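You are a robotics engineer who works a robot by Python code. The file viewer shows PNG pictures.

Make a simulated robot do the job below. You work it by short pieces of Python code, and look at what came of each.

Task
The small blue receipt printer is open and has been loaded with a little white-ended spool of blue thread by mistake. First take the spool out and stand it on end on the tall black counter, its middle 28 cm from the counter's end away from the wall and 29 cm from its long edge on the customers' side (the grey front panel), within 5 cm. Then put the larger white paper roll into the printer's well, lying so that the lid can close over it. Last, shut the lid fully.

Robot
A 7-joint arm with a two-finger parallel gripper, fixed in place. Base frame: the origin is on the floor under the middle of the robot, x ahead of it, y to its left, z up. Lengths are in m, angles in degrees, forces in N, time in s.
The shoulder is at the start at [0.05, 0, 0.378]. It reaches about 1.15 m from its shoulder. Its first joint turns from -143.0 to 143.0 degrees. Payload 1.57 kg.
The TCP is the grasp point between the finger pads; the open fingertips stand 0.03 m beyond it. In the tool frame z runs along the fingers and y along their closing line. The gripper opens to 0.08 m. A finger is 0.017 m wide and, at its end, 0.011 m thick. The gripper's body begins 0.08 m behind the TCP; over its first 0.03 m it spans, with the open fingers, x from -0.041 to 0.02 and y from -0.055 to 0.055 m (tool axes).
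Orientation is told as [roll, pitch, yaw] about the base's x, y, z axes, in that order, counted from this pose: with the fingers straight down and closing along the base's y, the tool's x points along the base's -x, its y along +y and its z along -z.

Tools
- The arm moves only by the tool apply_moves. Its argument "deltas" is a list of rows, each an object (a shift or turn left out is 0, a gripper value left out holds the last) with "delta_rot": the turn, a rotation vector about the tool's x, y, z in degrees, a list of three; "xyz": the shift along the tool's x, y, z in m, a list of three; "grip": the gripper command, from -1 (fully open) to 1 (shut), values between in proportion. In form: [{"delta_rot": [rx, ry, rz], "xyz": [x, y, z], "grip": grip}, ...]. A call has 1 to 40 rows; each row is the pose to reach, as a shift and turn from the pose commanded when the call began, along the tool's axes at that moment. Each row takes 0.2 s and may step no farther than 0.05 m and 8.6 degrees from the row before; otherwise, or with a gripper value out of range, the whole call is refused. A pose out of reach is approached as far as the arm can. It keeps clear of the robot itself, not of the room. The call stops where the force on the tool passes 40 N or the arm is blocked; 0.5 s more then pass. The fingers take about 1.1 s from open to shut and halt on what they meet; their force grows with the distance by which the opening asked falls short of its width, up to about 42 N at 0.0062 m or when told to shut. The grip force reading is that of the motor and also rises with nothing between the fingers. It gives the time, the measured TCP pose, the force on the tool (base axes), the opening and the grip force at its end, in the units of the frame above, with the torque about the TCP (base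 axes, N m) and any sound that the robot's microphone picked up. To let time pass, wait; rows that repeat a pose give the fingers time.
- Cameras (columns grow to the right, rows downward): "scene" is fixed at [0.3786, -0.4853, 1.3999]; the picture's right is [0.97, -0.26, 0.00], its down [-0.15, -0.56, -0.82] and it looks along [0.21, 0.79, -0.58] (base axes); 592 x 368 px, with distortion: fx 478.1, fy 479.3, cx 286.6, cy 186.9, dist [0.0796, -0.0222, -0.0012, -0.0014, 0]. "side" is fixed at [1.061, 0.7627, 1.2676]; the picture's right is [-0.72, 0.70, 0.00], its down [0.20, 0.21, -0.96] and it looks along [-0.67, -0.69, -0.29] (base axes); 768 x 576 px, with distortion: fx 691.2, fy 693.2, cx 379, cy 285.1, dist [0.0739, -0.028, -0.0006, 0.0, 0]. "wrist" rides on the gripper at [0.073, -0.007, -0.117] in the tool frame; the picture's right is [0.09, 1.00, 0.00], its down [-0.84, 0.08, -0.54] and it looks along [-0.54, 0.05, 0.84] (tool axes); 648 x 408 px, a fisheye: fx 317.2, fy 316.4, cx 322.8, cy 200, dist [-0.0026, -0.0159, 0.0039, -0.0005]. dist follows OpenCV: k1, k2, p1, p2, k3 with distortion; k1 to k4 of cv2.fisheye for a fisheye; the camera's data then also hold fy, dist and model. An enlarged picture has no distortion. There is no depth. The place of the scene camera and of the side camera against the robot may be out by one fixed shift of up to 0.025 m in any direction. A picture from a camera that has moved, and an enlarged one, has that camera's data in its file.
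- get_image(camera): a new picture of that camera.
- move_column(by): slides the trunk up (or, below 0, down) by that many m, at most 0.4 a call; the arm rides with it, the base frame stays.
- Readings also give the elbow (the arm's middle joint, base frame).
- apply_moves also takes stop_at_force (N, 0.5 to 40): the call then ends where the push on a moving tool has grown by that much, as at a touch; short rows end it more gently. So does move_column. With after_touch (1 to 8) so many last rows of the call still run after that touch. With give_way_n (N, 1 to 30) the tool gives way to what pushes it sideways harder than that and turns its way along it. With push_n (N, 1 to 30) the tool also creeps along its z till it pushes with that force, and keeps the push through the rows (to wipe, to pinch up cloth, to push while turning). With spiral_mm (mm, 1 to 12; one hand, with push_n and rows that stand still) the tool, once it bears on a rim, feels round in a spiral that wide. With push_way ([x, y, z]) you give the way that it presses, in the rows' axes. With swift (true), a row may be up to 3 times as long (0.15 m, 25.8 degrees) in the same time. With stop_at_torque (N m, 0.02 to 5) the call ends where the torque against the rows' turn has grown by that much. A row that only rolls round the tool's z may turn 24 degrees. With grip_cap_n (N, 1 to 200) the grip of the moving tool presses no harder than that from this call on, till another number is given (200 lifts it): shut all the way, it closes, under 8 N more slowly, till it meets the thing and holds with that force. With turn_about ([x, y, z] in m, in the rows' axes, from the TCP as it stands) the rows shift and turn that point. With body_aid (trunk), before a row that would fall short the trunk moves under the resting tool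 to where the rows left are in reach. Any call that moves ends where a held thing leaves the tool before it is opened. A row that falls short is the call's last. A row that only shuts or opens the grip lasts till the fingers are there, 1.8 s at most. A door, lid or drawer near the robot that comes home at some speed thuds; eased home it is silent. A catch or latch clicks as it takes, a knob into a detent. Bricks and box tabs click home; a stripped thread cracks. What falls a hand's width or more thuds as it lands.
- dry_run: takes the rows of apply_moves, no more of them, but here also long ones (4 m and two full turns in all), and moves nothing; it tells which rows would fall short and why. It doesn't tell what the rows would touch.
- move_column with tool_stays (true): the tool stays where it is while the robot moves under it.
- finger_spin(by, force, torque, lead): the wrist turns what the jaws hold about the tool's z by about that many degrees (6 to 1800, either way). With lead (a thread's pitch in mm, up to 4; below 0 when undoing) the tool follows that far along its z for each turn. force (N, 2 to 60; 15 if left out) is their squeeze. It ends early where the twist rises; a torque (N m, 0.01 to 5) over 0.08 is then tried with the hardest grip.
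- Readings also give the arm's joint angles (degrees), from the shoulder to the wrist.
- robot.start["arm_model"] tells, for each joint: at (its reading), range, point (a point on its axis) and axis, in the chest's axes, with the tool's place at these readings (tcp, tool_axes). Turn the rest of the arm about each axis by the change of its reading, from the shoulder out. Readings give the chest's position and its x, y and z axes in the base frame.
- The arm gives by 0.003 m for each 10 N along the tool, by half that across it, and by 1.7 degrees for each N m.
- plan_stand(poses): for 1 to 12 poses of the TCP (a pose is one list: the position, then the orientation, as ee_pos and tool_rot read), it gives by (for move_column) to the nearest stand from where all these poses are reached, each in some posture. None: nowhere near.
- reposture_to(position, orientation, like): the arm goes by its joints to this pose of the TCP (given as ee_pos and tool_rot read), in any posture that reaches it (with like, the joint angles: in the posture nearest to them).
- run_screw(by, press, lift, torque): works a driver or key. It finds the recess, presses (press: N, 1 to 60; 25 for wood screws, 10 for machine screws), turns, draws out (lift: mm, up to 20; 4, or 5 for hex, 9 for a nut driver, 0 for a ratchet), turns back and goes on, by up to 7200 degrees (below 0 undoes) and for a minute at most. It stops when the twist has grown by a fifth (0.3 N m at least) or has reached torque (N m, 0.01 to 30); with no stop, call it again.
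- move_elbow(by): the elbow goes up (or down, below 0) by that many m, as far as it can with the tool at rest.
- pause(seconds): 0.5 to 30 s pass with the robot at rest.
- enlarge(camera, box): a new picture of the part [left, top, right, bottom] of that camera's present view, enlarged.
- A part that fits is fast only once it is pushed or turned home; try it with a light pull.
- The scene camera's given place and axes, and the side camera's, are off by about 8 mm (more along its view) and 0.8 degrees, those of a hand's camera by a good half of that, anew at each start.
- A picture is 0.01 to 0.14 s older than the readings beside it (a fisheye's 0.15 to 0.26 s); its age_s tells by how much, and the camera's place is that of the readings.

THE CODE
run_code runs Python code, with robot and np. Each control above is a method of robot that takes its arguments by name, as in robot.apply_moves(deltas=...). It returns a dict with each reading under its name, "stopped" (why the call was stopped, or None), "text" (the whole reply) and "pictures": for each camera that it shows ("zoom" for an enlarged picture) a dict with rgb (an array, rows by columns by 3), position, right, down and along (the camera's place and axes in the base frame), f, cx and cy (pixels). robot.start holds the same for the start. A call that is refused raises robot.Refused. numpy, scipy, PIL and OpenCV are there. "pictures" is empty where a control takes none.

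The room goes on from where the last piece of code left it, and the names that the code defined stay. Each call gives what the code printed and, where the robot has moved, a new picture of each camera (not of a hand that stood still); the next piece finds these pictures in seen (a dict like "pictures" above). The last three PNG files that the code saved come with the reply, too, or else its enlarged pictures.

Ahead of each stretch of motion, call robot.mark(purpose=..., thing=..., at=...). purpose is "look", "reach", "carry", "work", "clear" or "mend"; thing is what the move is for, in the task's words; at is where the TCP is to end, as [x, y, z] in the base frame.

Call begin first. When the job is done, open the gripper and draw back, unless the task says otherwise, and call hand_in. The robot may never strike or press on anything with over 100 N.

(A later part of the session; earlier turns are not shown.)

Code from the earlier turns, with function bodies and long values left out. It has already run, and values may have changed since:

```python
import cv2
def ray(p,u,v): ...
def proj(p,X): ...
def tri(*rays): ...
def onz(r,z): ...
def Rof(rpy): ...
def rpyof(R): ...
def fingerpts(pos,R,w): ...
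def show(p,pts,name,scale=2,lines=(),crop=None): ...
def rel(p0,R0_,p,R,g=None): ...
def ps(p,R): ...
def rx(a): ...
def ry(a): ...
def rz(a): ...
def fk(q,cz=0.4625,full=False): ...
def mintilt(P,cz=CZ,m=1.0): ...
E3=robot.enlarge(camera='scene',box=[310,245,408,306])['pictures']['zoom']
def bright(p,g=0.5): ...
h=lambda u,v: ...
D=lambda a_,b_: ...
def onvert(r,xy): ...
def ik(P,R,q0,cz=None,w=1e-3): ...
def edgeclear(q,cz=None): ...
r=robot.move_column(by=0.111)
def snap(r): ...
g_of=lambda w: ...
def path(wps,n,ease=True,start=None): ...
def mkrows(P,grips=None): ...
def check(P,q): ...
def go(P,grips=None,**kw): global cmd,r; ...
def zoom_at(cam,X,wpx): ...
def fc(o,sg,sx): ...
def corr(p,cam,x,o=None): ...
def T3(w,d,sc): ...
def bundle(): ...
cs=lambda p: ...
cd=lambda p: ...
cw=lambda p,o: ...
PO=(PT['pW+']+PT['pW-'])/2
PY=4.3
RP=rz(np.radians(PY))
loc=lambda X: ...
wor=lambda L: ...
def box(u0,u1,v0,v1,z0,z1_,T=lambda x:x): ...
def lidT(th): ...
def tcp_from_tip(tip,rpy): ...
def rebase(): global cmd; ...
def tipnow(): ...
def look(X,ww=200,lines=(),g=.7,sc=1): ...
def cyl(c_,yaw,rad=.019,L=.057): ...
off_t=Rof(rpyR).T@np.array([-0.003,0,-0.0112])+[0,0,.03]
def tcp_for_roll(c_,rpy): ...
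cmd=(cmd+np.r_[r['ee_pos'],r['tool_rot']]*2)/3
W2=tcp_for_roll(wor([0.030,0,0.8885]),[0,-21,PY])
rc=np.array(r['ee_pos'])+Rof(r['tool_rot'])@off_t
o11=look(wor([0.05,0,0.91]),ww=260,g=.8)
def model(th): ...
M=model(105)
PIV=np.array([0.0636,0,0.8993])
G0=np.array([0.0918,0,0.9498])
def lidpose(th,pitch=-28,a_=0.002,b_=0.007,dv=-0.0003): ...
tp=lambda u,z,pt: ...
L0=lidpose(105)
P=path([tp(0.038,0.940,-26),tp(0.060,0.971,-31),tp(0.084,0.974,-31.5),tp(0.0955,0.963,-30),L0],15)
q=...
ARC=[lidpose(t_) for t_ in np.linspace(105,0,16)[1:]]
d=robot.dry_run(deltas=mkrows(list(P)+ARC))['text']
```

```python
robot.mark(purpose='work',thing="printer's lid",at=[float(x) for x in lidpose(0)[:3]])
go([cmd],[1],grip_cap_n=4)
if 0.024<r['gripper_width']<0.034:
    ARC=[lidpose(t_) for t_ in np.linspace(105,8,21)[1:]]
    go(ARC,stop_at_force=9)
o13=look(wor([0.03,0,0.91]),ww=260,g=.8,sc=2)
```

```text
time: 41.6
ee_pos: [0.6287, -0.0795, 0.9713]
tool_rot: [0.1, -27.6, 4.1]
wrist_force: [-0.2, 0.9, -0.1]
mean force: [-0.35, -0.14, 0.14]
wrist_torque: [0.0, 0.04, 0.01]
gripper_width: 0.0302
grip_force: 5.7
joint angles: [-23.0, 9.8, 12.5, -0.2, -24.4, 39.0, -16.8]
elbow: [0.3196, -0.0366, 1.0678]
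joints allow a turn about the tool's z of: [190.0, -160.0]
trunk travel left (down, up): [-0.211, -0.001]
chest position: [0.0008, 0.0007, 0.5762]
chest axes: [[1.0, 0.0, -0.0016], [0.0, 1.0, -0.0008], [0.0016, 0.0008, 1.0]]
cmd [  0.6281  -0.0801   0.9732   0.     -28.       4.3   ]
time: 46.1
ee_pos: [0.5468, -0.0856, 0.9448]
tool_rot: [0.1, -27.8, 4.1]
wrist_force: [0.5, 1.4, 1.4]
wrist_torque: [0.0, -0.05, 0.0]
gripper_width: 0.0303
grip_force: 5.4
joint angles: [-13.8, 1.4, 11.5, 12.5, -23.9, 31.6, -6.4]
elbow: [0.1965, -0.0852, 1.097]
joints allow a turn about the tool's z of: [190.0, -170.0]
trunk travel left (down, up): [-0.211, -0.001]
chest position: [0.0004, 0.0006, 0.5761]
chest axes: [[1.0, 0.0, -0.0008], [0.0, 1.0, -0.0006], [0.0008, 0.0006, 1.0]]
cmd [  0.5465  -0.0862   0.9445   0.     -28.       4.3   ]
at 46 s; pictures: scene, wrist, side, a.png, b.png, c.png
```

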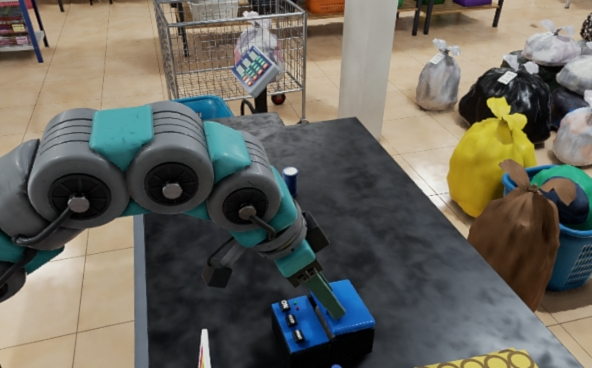

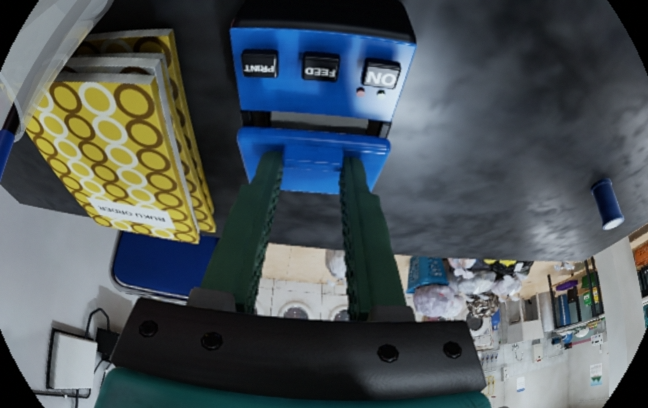

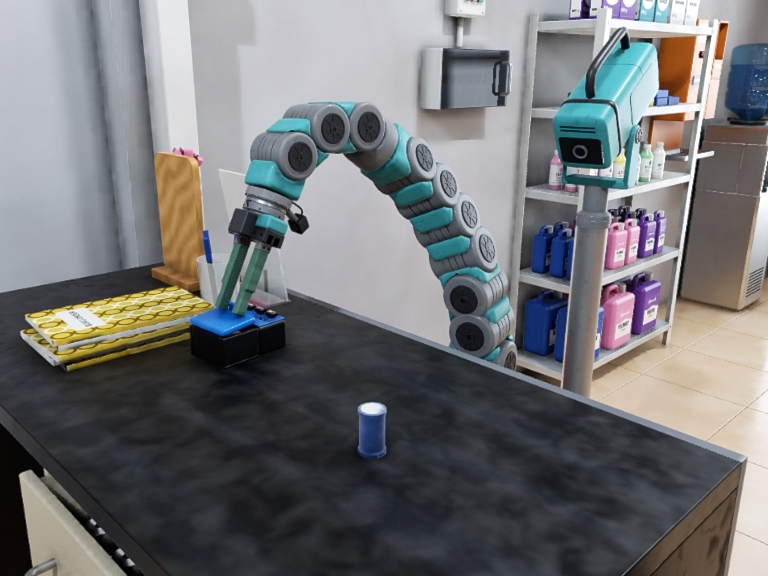

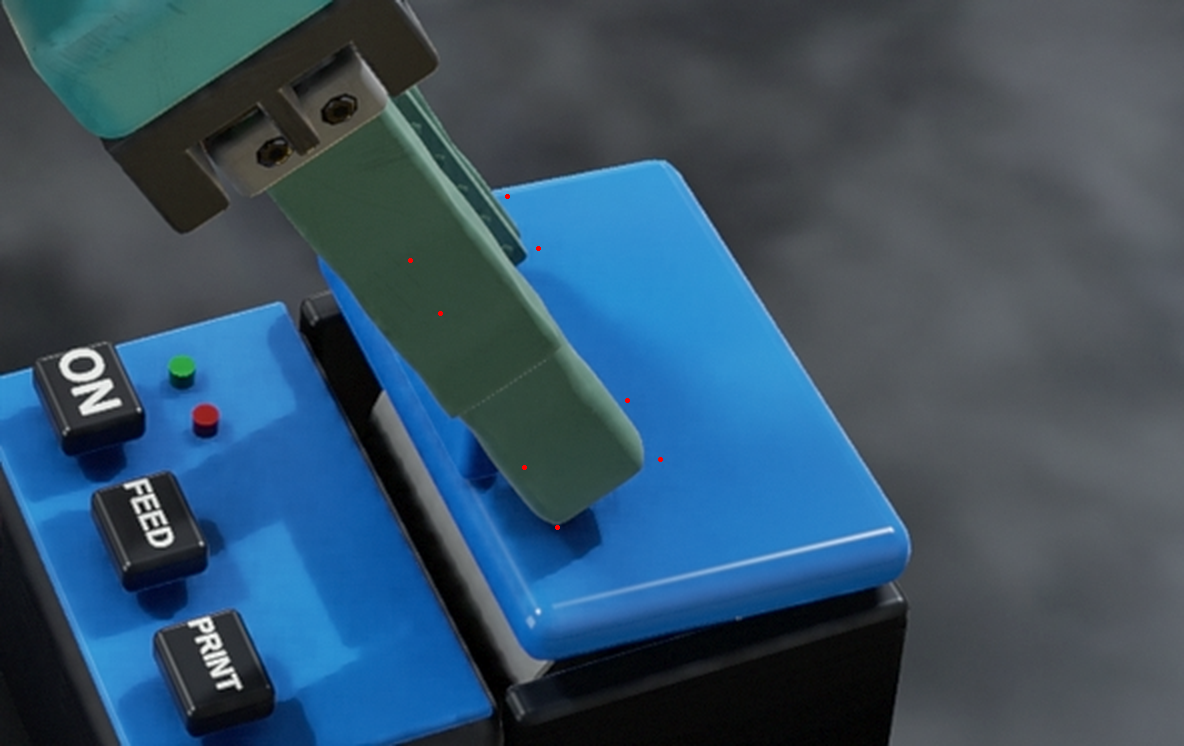

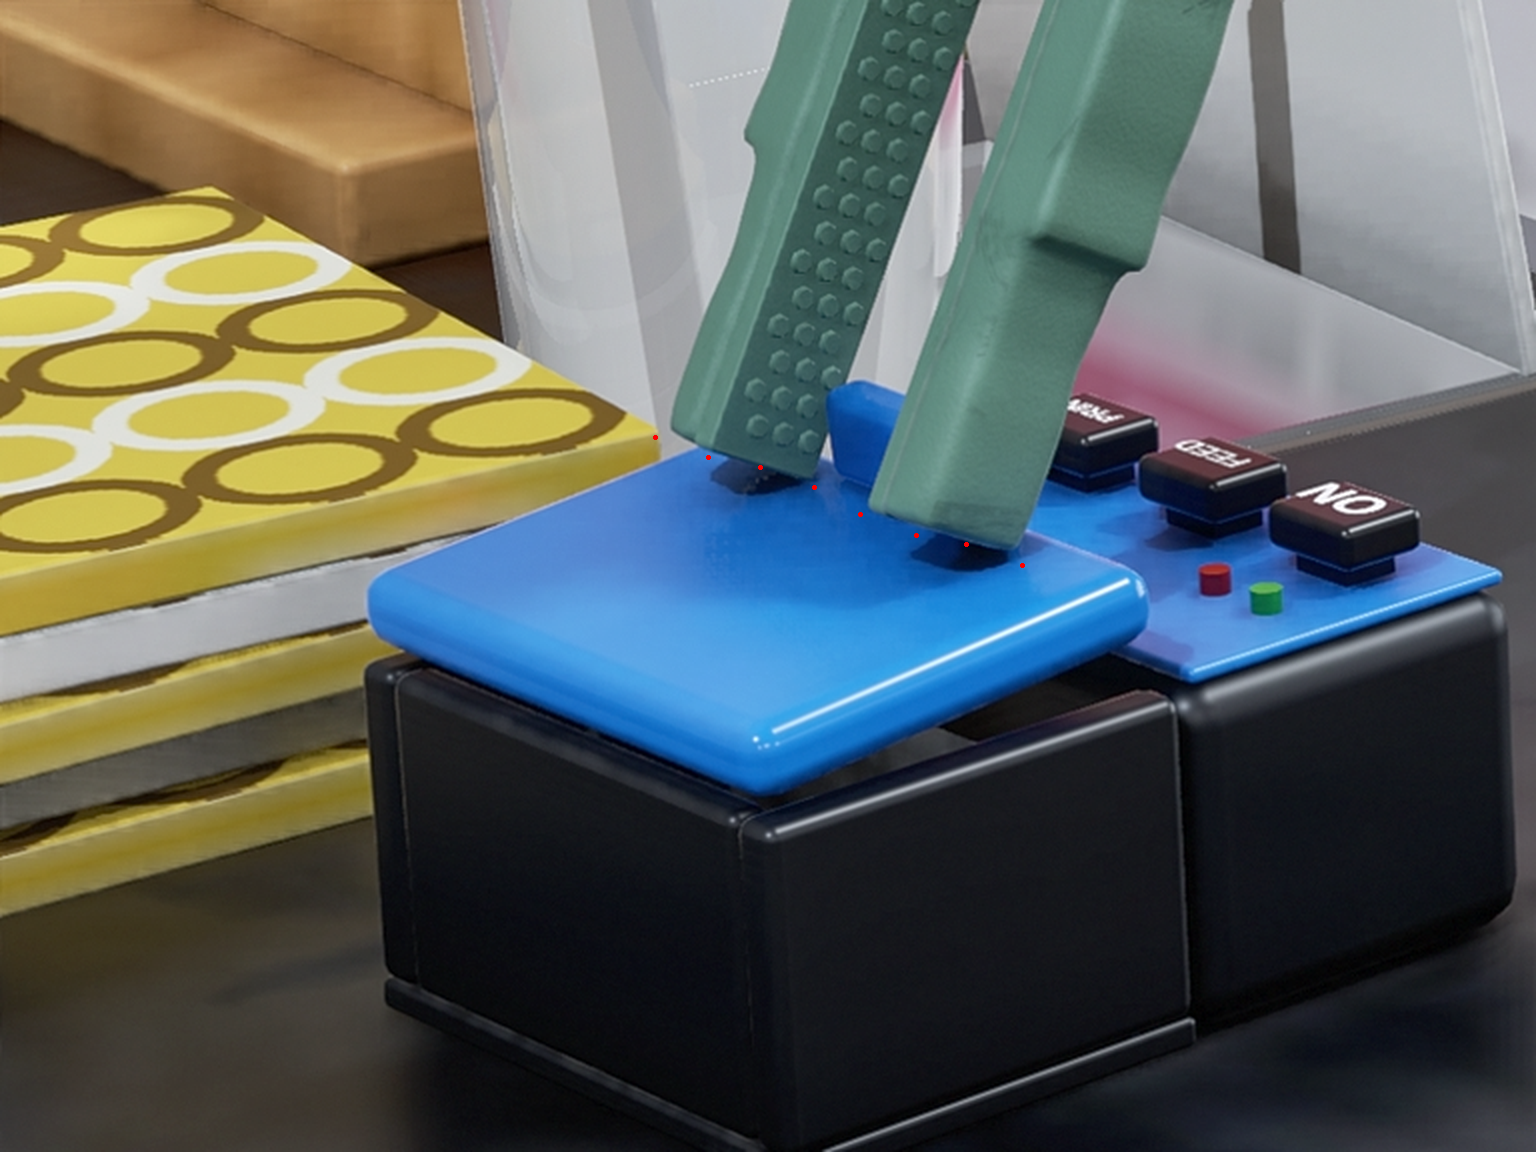

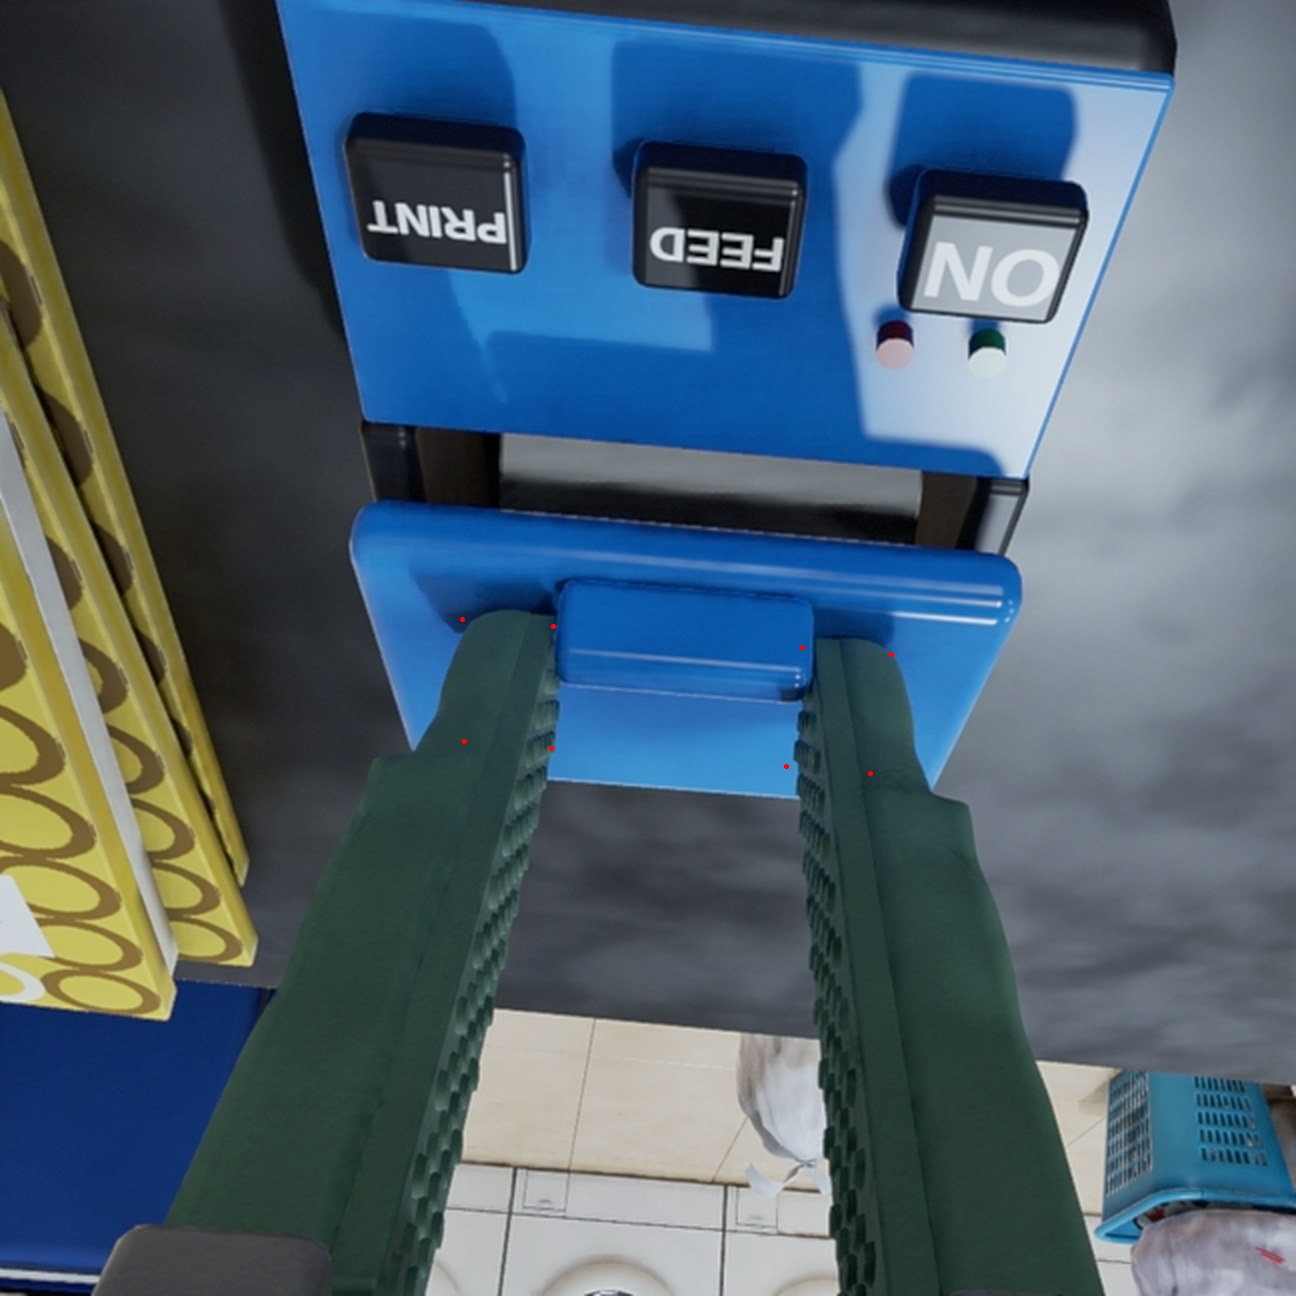

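```python
c0=cmd.copy()
P=[c0+np.r_[RP@[-min(d_,.01)*0.17,0,-d_],0,0,0] for d_ in [.003,.0055,.0075,.009,.0105,.012,.0135,.015,.0165,.018,.0195]]
robot.mark(purpose='work',thing="printer's lid",at=[float(x) for x in P[6][:3]])
go(P,stop_at_force=12)
o14=look(wor([0.03,0,0.895]),ww=260,g=.7,sc=2)
```

```text
time: 47.8
ee_pos: [0.5457, -0.0872, 0.9408]
tool_rot: [-0.1, -28.3, 4.0]
wrist_force: [-0.3, -0.3, 0.1]
wrist_torque: [0.01, -0.01, 0.02]
gripper_width: 0.0302
grip_force: 5.7
joint angles: [-13.4, 1.1, 11.7, 13.1, -24.1, 30.9, -6.1]
elbow: [0.1922, -0.0887, 1.0965]
joints allow a turn about the tool's z of: [190.0, -170.0]
trunk travel left (down, up): [-0.211, -0.001]
chest position: [0.0003, 0.0006, 0.576]
chest axes: [[1.0, 0.0, -0.0007], [0.0, 1.0, -0.0006], [0.0007, 0.0006, 1.0]]
heard: click
stopped in row 6: the force on the tool changed by as much as was asked; the commanded pose now lies on the row's line, as far along as the tool got
cmd [  0.5457  -0.0872   0.9408  -0.1    -28.3      4.    ]
at 48 s; pictures: scene, wrist, side, a.png, b.png, c.png
```

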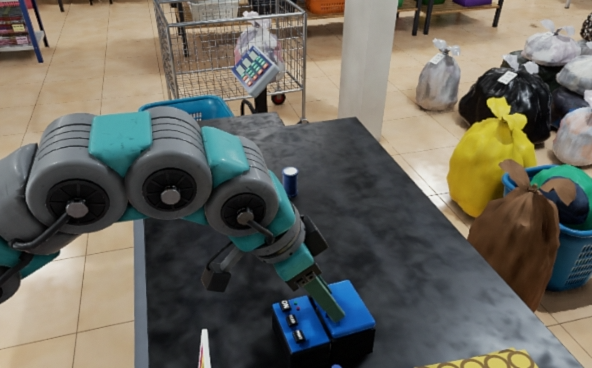

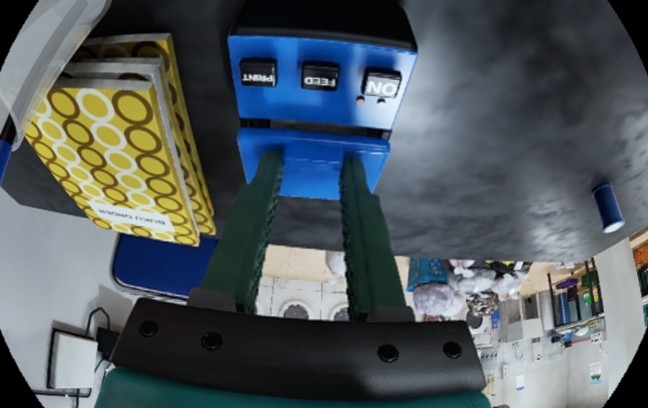

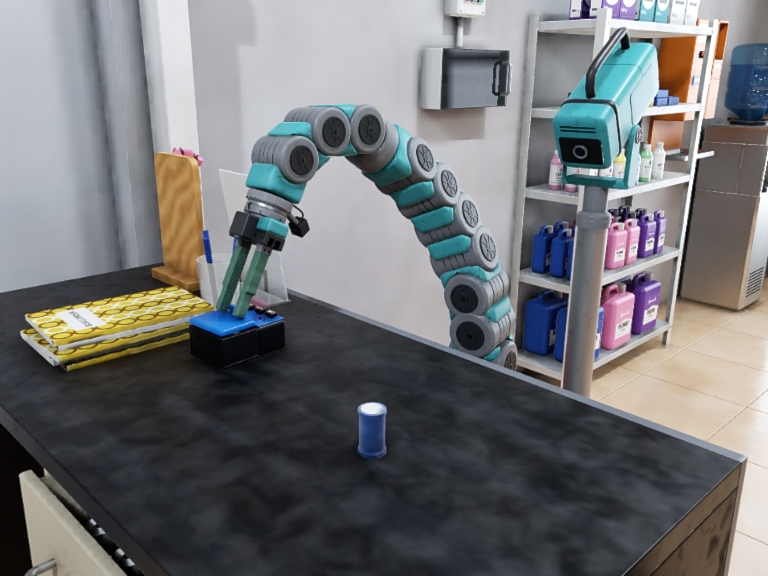

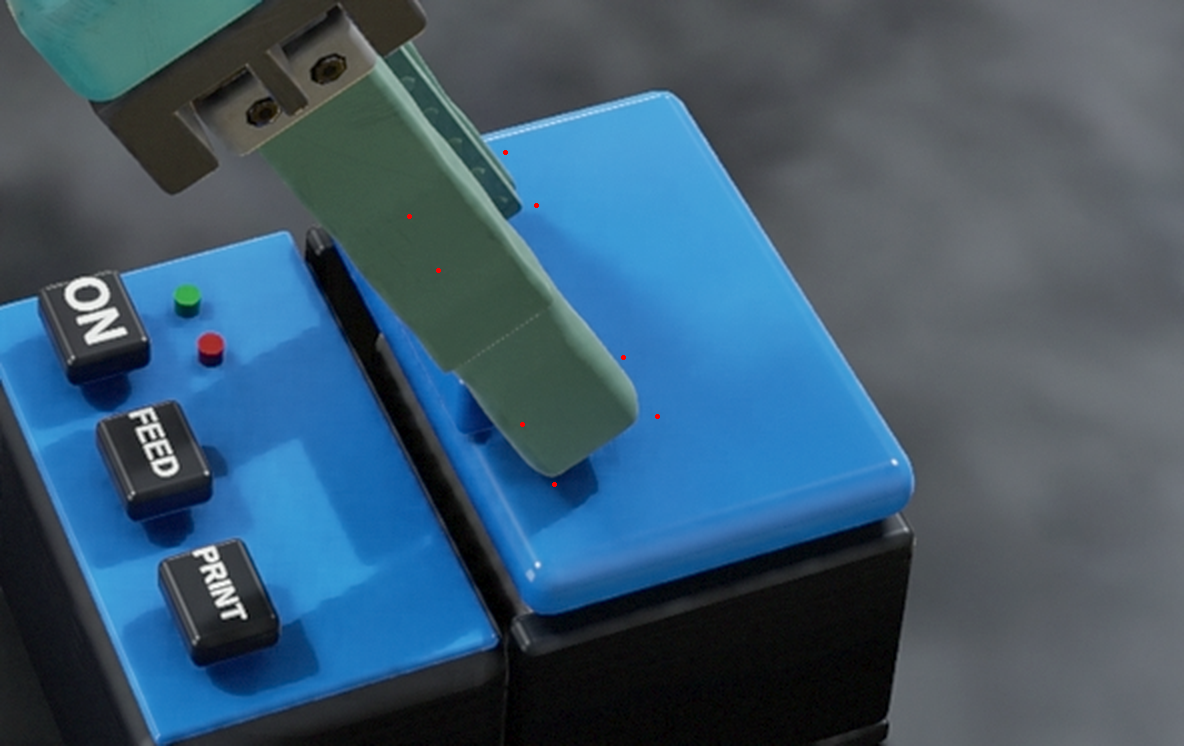

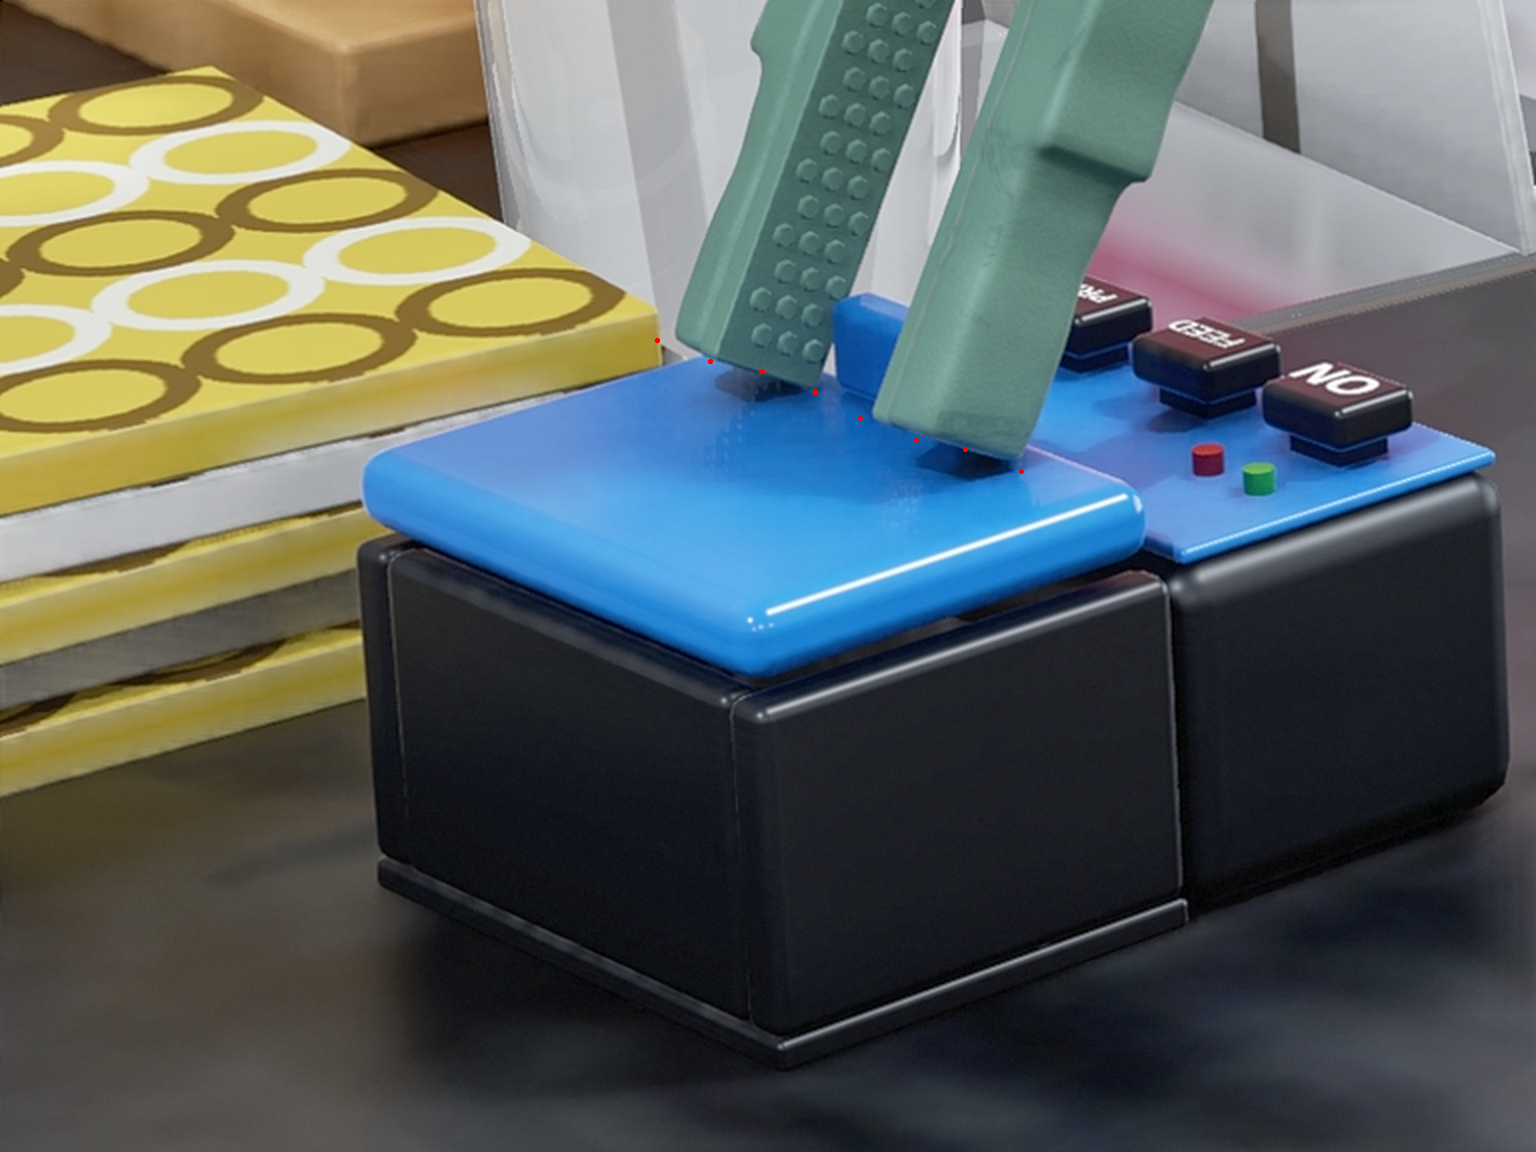

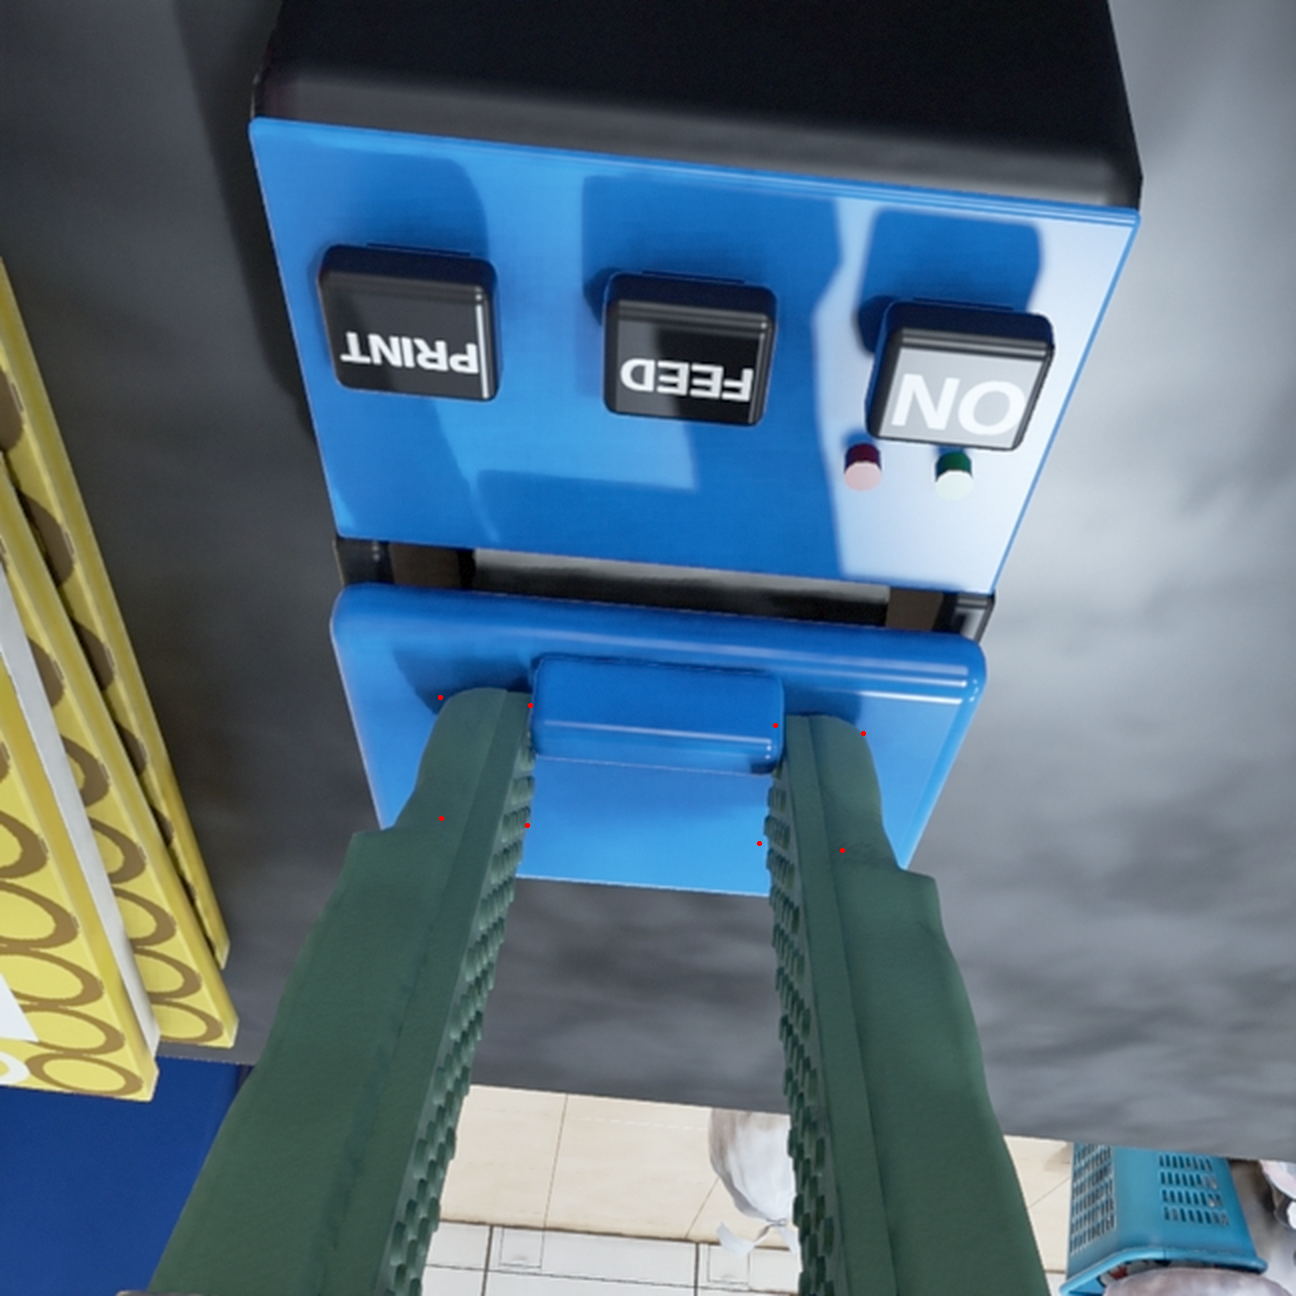

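```python
robot.mark(purpose='clear',thing="printer's lid",at=[float(x) for x in cmd[:3]])
go([cmd],[g_of(0.046)],grip_cap_n=200)
o15=look(wor([0.03,0,0.895]),ww=260,g=.6,sc=2)
```

```text
time: 48.6
ee_pos: [0.5455, -0.0868, 0.9405]
tool_rot: [0.2, -27.7, 3.9]
wrist_force: [-1.6, 0.7, -0.2]
mean force: [-0.03, 0.35, 0.04]
wrist_torque: [0.05, -0.01, -0.01]
gripper_width: 0.046
grip_force: 0.1
joint angles: [-13.6, 1.3, 11.6, 12.8, -23.9, 31.3, -6.3]
elbow: [0.1965, -0.0864, 1.0983]
joints allow a turn about the tool's z of: [190.0, -170.0]
trunk travel left (down, up): [-0.211, -0.001]
chest position: [0.0004, 0.0005, 0.5761]
chest axes: [[1.0, 0.0, -0.0009], [0.0, 1.0, -0.0004], [0.0009, 0.0004, 1.0]]
cmd [  0.5457  -0.0872   0.9408  -0.1    -28.3      4.    ]
at 49 s; pictures: scene, wrist, side, a.png, b.png, c.png
```

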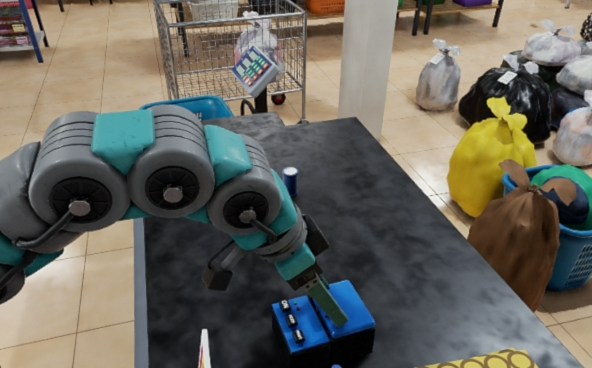

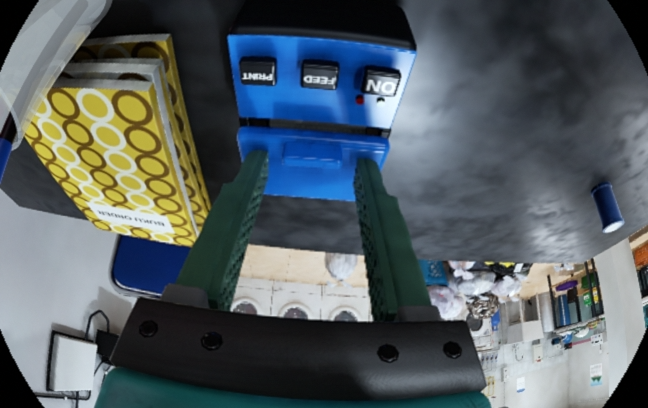

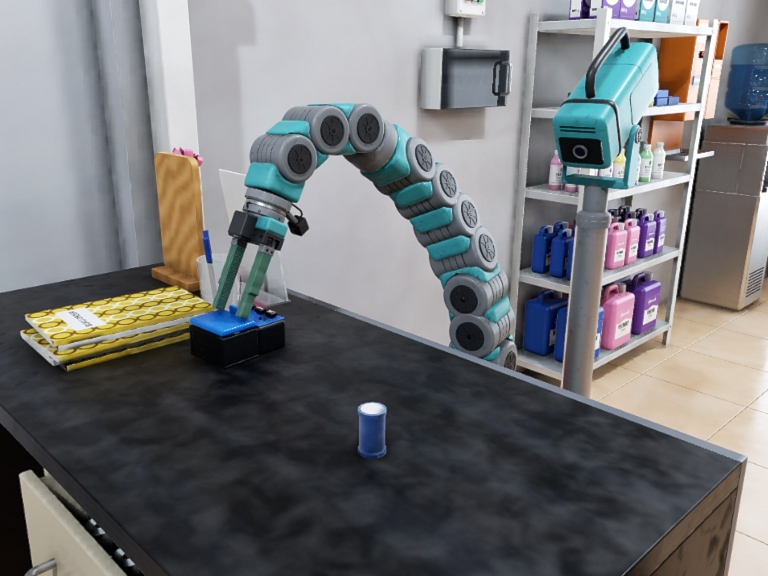

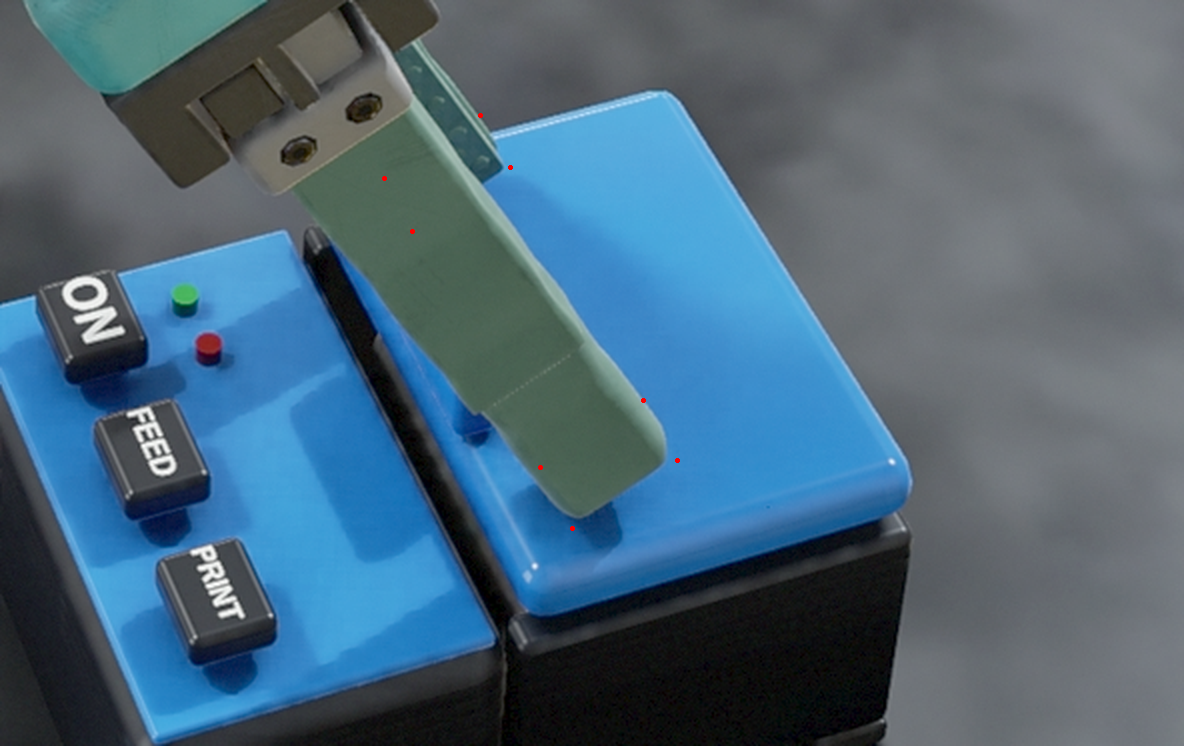

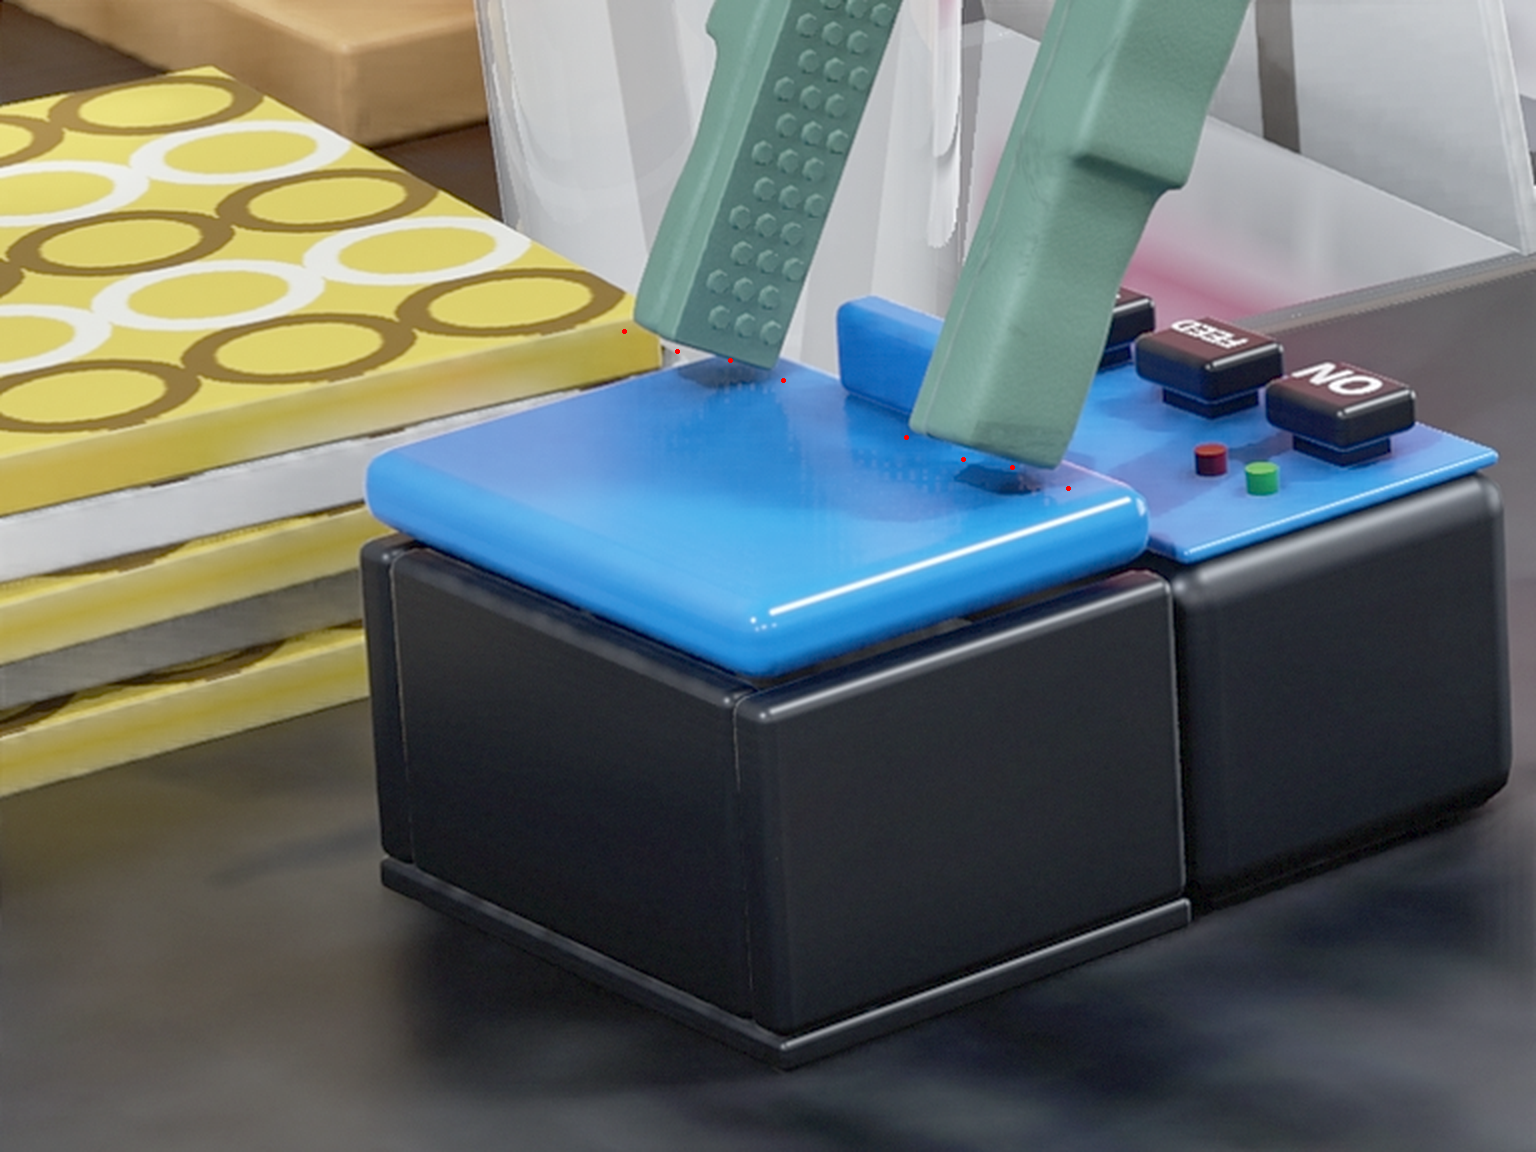

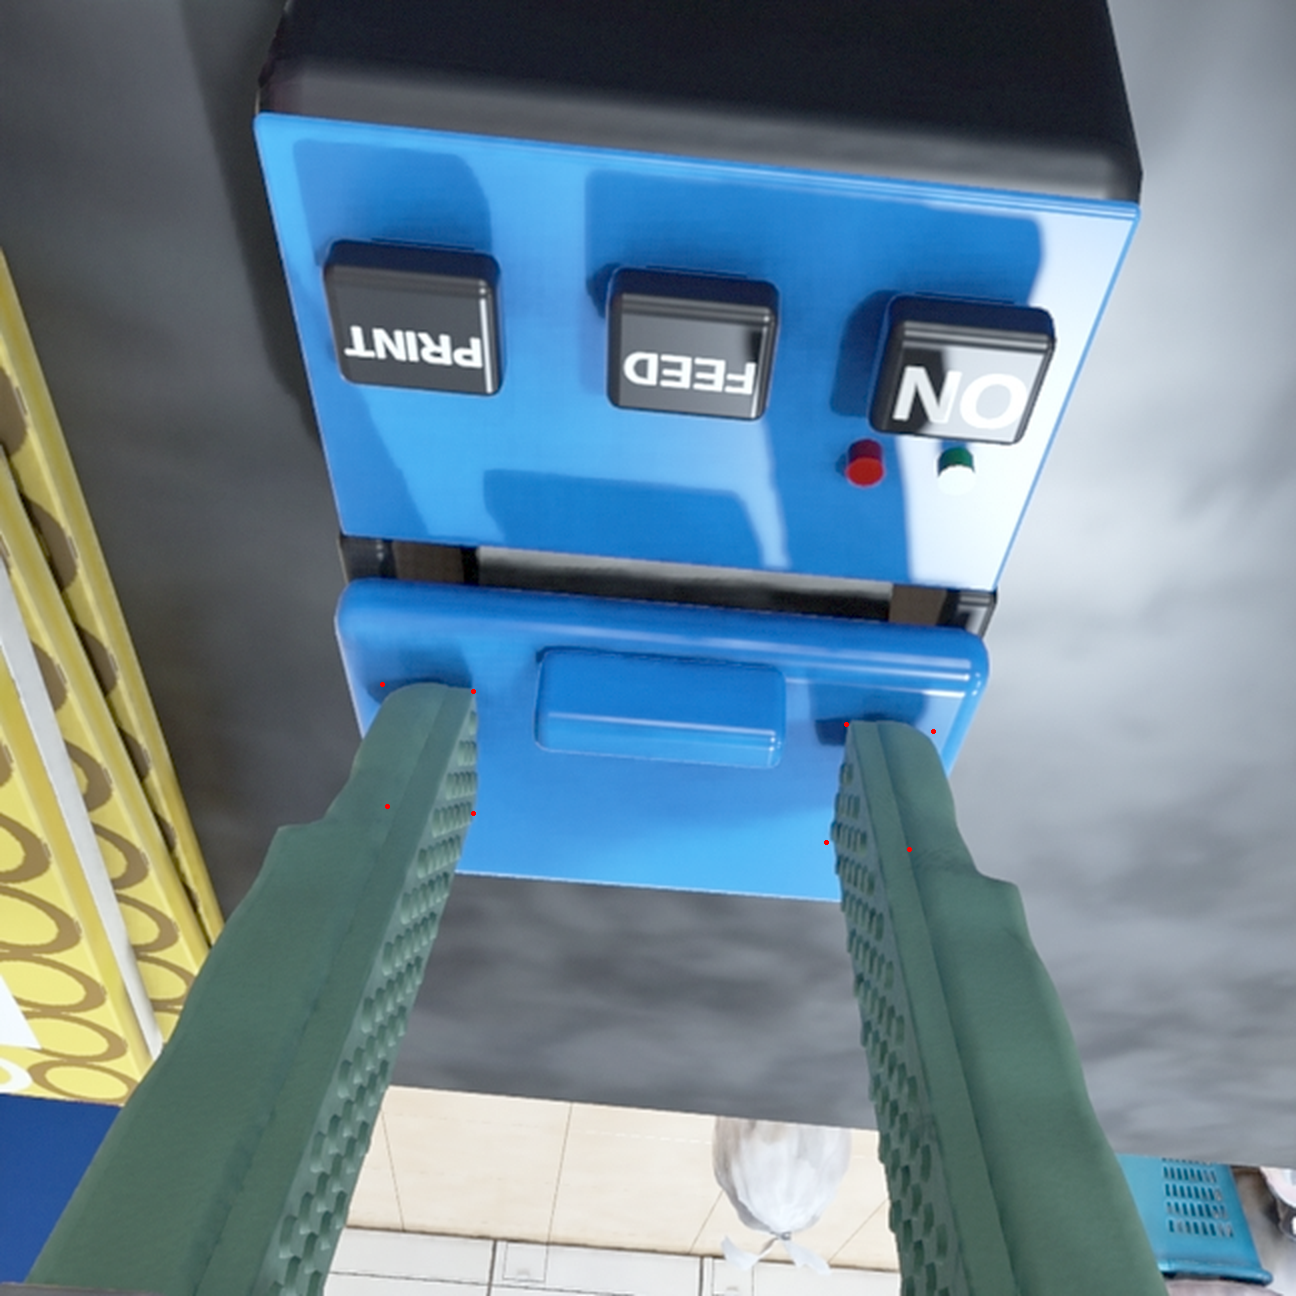

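```python
def onv(rr,v):
    o,d=rr; n=RP[:,1]; return loc(o+d*((PO+n*v-o)@n)/(d@n))
Z=cd(o15['zd'])
ang={}
for n,qa,qb in [('lid',(773,612),(1121,498)),('rim',(773,716),(1152,588)),('base',(788,1048),(1186,905))]:
    a_,b_=onv(ray(Z,*h(*qa)),.039),onv(ray(Z,*h(*qb)),.039)
    ang[n]=np.degrees(np.arctan2(b_[2]-a_[2],a_[0]-b_[0]));print(n,a_,b_,round(ang[n],2))
if abs(ang['lid']-ang['rim'])<1:
    c0=cmd.copy()
    END=np.array([0.475,-0.06,1.02,0,-30,3])
    P=path([c0+[-.012,0,0.032,0,0,0],END],9)
    d=robot.dry_run(deltas=mkrows(P))['text'];print(d)
    if d.startswith('every'):
        robot.mark(purpose='clear',thing="printer's lid",at=[float(x) for x in END[:3]])
        go(P,[-1]*9)
    o16=look(wor([0.01,0,0.895]),ww=260,g=.7)
    sa=robot.enlarge(camera='scene',box=[240,150,340,212])['pictures']['zoom'];sb=robot.enlarge(camera='side',box=[308,382,436,478])['pictures']['zoom']
    def whitec(p):
        m=(p['rgb'].min(2)>150).astype(np.uint8);n,l,st,ce=cv2.connectedComponentsWithStats(m);i=1+np.argmax(st[1:,4]);return ce[i]
    X,e=tri(ray(cs(sa),*whitec(sa)),ray(cd(sb),*whitec(sb)));print('spool top',X,e,'from end',0.541-X[1],'from front',X[0]-0.302,X[0]-0.319)
```

```text
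lid [0.0579 0.039  0.9097] [0.0073 0.039  0.9095] -0.18
rim [0.0589 0.039  0.897 ] [0.0035 0.039  0.8968] -0.21
base [0.0601 0.039  0.8554] [0.001  0.039  0.8545] -0.89
every row is in reach
time: 50.9
ee_pos: [0.4742, -0.0593, 1.0209]
tool_rot: [0.5, -29.4, 2.8]
wrist_force: [-0.2, -0.6, -0.8]
wrist_torque: [0.0, -0.01, 0.03]
gripper_width: 0.0801
grip_force: 0.0
joint angles: [-15.5, -0.2, 8.0, 10.3, -20.8, 35.9, -3.5]
elbow: [0.1407, -0.0649, 1.1249]
joints allow a turn about the tool's z of: [190.0, -180.0]
trunk travel left (down, up): [-0.211, -0.001]
chest position: [0.0011, 0.0011, 0.5754]
chest axes: [[1.0, 0.0, -0.0004], [0.0, 1.0, -0.0006], [0.0004, 0.0006, 1.0]]
cmd [  0.475  -0.06    1.02    0.    -30.      3.   ]
spool top [0.5965 0.2562 0.9041] [0.0003279635582619532, 0.00032796355826196716] from end 0.28483462245953656 from front 0.2944612055726306 0.2774612055726306
at 51 s; pictures: scene, wrist, side, a.png, b.png, c.png
```

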